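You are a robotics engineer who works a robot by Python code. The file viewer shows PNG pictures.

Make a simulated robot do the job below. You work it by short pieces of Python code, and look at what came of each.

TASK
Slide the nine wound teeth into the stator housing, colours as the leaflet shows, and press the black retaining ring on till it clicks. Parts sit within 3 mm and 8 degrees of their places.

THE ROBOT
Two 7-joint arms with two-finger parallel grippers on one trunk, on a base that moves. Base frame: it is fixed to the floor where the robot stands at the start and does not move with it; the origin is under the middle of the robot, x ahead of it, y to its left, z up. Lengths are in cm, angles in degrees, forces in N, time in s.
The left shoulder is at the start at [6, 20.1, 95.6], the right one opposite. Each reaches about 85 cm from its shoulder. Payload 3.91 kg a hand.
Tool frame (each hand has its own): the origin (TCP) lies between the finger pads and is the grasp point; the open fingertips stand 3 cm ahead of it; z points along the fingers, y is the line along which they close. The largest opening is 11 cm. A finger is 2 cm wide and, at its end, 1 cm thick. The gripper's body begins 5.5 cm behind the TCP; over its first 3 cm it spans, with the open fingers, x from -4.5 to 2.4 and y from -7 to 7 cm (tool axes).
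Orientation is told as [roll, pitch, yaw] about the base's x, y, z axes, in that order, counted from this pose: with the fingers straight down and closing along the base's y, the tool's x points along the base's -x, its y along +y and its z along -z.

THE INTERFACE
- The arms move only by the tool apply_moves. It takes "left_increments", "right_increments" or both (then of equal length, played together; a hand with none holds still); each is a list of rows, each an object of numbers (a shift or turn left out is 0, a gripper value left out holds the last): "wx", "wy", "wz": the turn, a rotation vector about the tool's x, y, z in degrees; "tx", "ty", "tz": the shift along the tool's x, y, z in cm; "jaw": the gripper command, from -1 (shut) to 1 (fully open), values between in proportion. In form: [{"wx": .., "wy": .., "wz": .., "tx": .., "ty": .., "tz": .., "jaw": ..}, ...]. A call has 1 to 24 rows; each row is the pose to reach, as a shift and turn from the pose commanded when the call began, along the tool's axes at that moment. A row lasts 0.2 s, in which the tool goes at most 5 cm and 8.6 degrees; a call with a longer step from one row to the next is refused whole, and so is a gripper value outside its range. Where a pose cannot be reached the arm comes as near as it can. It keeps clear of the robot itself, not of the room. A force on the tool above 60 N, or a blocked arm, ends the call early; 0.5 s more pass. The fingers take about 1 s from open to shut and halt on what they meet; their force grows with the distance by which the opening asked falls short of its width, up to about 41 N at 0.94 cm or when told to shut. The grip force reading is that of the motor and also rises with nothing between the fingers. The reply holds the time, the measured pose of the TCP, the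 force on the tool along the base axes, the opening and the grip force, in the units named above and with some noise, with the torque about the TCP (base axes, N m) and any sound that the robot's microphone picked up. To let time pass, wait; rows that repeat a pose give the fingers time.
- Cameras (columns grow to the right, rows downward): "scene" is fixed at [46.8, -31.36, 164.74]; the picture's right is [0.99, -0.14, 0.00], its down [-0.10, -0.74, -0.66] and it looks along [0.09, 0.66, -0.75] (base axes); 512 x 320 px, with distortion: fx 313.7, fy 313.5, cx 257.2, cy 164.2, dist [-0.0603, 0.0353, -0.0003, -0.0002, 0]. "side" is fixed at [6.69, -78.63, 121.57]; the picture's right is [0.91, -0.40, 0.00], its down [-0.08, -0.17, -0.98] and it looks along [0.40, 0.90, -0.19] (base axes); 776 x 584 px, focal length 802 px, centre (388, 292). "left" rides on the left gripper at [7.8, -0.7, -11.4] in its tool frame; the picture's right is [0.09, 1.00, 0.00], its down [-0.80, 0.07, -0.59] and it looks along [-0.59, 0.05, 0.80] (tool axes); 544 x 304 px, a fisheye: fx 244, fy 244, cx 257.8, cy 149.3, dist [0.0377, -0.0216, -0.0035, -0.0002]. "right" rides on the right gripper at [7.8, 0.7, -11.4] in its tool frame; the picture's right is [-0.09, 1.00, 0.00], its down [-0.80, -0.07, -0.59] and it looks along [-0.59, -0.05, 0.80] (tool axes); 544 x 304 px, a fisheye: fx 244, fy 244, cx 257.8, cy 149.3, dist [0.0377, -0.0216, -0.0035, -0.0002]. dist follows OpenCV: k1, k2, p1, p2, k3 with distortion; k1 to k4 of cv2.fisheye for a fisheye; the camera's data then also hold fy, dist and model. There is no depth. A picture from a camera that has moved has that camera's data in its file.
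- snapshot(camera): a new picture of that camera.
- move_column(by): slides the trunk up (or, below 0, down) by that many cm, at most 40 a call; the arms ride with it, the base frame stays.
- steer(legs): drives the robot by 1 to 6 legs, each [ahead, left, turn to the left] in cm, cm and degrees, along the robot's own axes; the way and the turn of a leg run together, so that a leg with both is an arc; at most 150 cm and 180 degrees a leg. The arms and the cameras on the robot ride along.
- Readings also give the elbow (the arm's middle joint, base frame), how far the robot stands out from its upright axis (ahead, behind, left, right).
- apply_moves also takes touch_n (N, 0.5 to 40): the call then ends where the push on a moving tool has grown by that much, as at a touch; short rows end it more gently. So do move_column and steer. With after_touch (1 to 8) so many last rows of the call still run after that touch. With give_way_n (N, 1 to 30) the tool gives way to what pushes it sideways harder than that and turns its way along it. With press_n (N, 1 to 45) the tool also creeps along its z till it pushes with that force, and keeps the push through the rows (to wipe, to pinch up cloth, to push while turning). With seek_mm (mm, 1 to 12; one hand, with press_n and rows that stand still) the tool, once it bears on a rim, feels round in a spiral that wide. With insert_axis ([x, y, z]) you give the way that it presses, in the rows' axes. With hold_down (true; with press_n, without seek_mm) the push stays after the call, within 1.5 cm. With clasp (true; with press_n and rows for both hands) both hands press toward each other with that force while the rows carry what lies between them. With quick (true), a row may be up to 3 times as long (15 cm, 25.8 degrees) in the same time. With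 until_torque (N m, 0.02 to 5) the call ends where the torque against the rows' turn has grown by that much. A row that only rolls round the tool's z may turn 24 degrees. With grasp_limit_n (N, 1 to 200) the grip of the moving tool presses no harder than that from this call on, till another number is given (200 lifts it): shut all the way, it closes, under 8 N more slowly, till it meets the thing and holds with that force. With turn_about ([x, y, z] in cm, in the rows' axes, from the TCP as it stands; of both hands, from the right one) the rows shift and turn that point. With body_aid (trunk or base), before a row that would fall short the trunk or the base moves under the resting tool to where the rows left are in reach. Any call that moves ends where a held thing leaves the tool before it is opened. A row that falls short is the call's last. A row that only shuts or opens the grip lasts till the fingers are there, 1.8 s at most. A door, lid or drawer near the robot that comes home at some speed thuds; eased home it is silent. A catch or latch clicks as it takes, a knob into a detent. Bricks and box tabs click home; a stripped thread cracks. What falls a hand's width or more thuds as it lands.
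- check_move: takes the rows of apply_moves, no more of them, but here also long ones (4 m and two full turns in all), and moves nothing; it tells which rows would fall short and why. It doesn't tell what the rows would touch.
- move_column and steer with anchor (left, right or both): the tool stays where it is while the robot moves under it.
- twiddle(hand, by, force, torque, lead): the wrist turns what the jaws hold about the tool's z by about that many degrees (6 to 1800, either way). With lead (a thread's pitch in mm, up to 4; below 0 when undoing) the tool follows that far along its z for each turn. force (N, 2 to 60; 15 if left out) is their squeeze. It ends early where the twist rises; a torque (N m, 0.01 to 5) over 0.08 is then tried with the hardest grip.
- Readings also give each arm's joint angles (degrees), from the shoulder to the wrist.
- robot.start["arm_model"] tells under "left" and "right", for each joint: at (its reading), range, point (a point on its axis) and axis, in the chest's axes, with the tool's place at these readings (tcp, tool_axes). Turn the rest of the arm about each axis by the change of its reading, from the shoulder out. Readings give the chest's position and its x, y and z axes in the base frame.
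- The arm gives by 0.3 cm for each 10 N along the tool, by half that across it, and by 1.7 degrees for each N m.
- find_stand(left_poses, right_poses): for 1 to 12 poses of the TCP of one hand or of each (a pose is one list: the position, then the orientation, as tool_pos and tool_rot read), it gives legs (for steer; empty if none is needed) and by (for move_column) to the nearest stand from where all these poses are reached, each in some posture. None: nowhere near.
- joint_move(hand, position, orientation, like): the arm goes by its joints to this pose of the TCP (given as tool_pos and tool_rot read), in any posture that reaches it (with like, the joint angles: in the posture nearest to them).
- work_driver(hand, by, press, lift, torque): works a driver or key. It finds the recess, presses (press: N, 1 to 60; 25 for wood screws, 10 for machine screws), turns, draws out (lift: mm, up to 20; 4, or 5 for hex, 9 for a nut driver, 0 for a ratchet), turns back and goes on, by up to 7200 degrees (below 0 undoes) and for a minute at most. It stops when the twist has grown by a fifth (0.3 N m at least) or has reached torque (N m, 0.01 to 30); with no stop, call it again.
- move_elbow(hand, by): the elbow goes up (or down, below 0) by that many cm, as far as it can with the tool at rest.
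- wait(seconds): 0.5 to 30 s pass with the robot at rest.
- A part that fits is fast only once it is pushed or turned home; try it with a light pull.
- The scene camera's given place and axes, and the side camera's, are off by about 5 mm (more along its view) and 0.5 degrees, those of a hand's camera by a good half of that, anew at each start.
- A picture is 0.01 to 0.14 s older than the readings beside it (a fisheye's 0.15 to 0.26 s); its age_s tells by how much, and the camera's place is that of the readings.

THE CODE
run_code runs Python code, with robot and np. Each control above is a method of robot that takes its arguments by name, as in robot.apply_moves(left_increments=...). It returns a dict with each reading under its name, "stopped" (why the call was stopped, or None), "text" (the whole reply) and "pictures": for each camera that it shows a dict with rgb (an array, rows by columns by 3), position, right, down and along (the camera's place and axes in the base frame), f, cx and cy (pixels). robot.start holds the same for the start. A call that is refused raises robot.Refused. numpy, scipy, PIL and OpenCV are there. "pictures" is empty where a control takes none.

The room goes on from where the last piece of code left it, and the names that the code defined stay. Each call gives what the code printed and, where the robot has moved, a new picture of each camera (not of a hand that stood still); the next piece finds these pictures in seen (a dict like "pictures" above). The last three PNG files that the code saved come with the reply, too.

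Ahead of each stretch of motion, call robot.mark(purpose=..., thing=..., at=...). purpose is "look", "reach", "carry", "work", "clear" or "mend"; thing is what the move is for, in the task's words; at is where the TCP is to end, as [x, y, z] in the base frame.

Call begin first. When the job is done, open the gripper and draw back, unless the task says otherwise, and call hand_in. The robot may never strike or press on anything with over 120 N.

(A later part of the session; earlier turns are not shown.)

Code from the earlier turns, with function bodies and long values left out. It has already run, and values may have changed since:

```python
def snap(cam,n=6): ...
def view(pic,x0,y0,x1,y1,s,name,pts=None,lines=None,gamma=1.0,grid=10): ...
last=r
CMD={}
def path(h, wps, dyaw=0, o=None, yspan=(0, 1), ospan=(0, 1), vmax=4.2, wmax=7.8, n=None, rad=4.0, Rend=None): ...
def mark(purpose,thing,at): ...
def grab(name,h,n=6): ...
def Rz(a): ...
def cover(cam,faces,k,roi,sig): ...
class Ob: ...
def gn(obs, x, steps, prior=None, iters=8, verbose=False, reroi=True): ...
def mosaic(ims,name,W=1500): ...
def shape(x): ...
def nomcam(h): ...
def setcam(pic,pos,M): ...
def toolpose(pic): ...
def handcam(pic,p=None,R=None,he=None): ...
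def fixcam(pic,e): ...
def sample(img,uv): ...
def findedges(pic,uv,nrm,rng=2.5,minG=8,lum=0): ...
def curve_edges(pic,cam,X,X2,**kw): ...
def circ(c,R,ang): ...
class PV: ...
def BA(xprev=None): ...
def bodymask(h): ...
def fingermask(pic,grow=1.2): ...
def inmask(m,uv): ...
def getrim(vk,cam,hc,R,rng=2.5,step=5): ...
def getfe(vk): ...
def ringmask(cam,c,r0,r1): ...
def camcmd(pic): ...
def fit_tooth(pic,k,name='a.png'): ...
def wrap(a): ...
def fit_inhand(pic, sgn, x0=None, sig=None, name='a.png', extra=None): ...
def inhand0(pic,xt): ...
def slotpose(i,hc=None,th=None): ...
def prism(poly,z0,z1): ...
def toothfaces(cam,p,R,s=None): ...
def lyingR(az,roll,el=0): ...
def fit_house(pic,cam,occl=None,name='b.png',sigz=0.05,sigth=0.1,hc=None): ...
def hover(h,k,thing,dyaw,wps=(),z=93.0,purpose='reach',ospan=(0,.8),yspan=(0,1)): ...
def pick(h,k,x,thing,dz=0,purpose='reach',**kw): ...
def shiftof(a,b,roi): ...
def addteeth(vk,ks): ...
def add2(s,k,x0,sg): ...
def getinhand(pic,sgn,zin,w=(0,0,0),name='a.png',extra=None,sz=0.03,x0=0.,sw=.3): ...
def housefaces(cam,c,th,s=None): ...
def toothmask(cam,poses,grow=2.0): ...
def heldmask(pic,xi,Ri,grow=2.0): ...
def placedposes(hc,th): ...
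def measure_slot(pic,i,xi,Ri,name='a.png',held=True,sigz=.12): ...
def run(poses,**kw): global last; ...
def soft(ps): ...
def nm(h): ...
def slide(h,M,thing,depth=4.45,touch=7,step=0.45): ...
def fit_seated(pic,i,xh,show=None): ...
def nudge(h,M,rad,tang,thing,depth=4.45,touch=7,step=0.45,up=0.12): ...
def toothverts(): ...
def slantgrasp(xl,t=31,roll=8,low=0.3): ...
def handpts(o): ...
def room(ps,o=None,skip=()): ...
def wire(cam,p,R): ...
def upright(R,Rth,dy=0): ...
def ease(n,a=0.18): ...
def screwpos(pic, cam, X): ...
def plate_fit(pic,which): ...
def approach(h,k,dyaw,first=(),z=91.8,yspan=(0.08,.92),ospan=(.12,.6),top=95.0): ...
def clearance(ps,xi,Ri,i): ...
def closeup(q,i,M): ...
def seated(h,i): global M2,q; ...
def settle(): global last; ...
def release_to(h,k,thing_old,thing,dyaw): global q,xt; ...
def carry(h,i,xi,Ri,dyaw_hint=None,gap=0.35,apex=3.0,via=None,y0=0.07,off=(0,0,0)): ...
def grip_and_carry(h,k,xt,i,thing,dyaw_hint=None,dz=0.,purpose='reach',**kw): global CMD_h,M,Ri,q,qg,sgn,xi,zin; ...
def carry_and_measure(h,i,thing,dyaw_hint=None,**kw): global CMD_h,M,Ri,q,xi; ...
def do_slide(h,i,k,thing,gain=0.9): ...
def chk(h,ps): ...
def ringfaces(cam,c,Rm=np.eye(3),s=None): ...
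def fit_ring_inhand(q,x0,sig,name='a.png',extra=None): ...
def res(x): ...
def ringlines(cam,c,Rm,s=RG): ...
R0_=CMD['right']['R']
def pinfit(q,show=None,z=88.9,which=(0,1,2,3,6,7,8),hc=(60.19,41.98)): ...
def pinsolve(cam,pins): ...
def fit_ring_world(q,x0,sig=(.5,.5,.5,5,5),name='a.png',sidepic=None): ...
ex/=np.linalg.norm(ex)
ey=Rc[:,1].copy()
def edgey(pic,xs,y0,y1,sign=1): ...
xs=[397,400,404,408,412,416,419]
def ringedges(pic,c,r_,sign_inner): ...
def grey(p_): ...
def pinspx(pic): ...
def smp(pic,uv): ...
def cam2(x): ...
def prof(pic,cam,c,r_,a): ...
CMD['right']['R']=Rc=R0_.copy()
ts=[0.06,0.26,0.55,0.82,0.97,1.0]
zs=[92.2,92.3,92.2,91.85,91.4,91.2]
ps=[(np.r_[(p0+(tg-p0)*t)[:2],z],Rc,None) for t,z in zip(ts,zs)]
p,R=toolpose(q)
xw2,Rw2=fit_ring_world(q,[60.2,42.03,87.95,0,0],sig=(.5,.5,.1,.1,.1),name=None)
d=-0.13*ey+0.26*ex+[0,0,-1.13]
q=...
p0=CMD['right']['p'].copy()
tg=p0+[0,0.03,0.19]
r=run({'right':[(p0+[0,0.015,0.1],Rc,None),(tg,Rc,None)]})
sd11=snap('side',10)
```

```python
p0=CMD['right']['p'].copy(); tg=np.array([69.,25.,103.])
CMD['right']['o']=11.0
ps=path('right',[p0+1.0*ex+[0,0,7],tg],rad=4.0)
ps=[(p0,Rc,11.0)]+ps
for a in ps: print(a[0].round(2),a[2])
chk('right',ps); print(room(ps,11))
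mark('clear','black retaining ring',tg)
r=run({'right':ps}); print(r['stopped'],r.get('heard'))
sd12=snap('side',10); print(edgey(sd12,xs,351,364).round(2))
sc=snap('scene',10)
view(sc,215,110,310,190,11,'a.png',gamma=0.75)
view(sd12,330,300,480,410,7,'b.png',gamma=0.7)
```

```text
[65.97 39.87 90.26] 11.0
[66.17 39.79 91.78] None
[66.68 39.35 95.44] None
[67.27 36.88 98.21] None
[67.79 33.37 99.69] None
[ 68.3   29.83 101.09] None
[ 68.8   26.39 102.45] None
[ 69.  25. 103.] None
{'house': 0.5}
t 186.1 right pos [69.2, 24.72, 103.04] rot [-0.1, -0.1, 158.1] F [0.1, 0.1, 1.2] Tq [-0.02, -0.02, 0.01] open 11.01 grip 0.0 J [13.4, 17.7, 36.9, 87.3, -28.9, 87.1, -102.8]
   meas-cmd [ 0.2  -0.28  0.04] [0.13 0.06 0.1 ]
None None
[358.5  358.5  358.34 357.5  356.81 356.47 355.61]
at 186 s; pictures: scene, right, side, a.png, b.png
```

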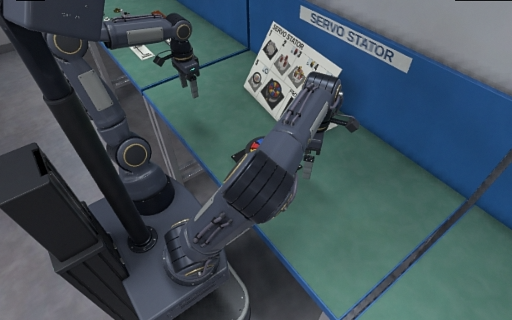

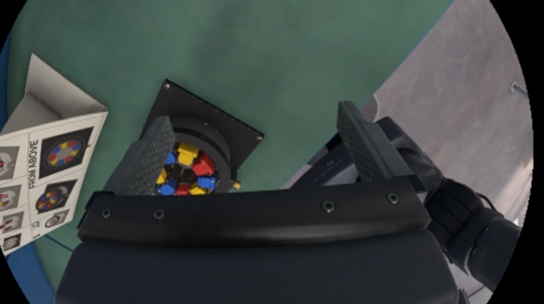

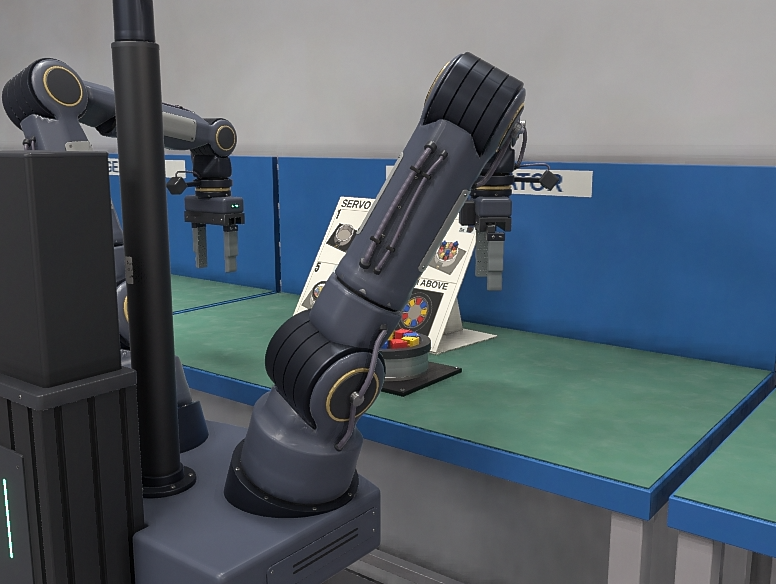

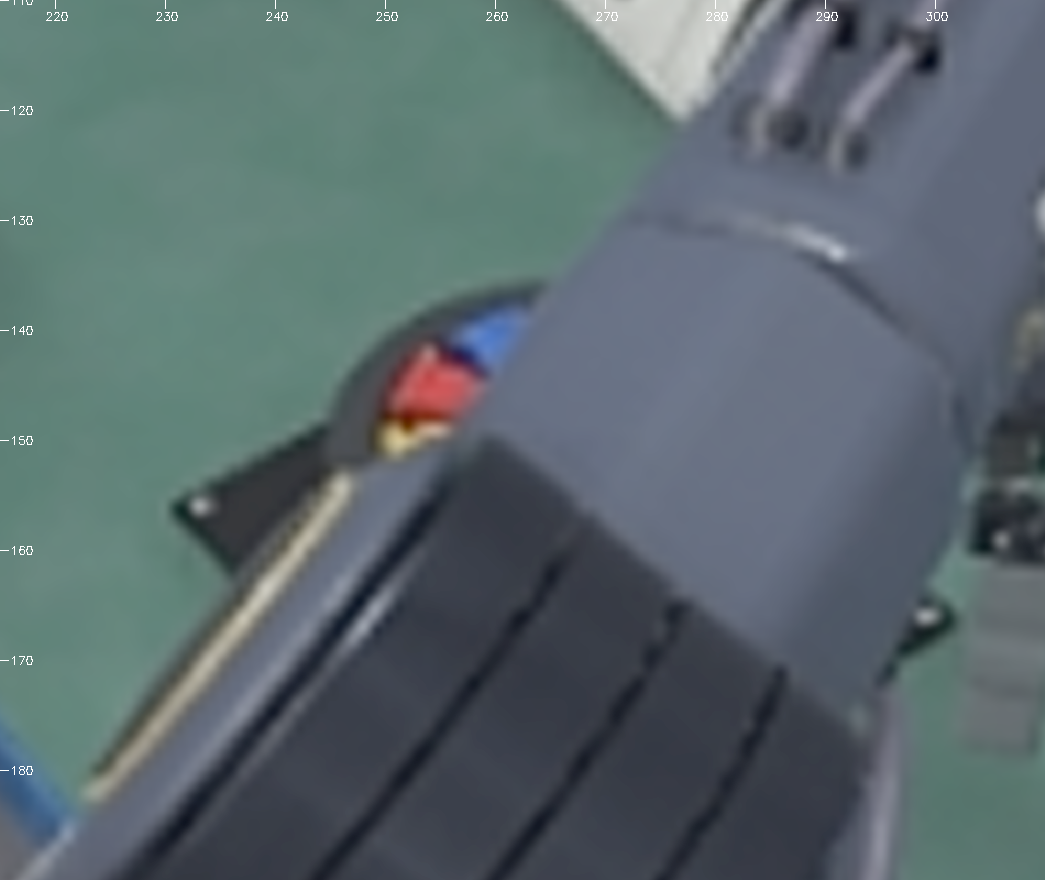

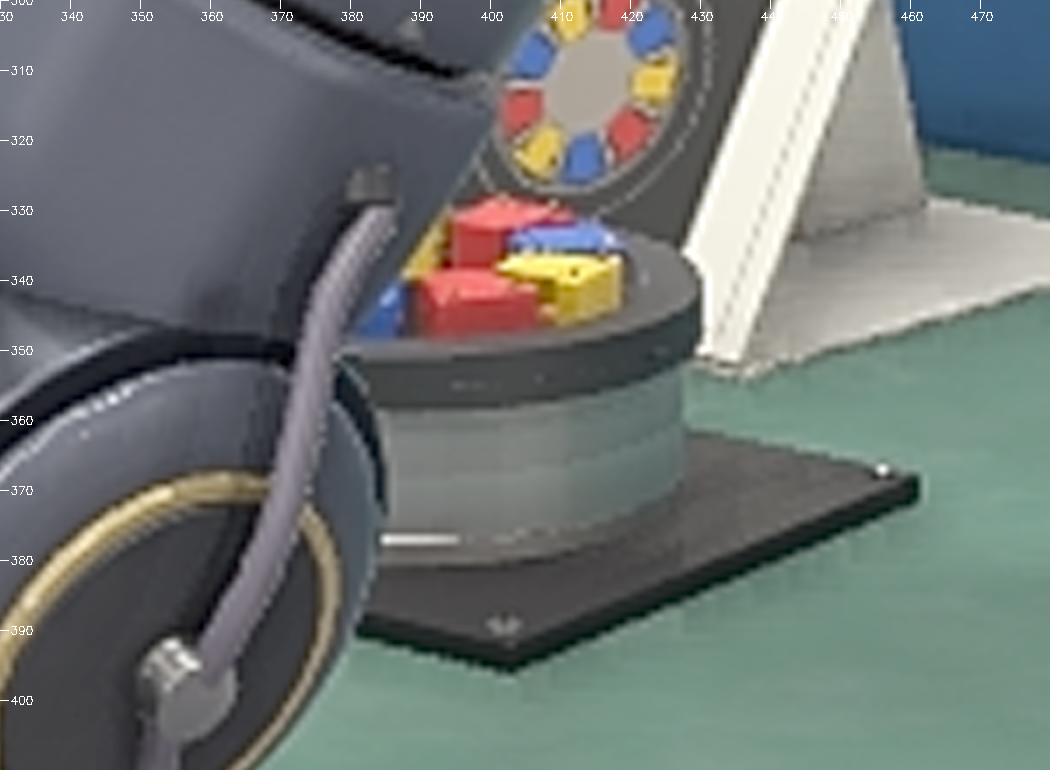

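Request:
hand_in()

```text
Handed in.
```

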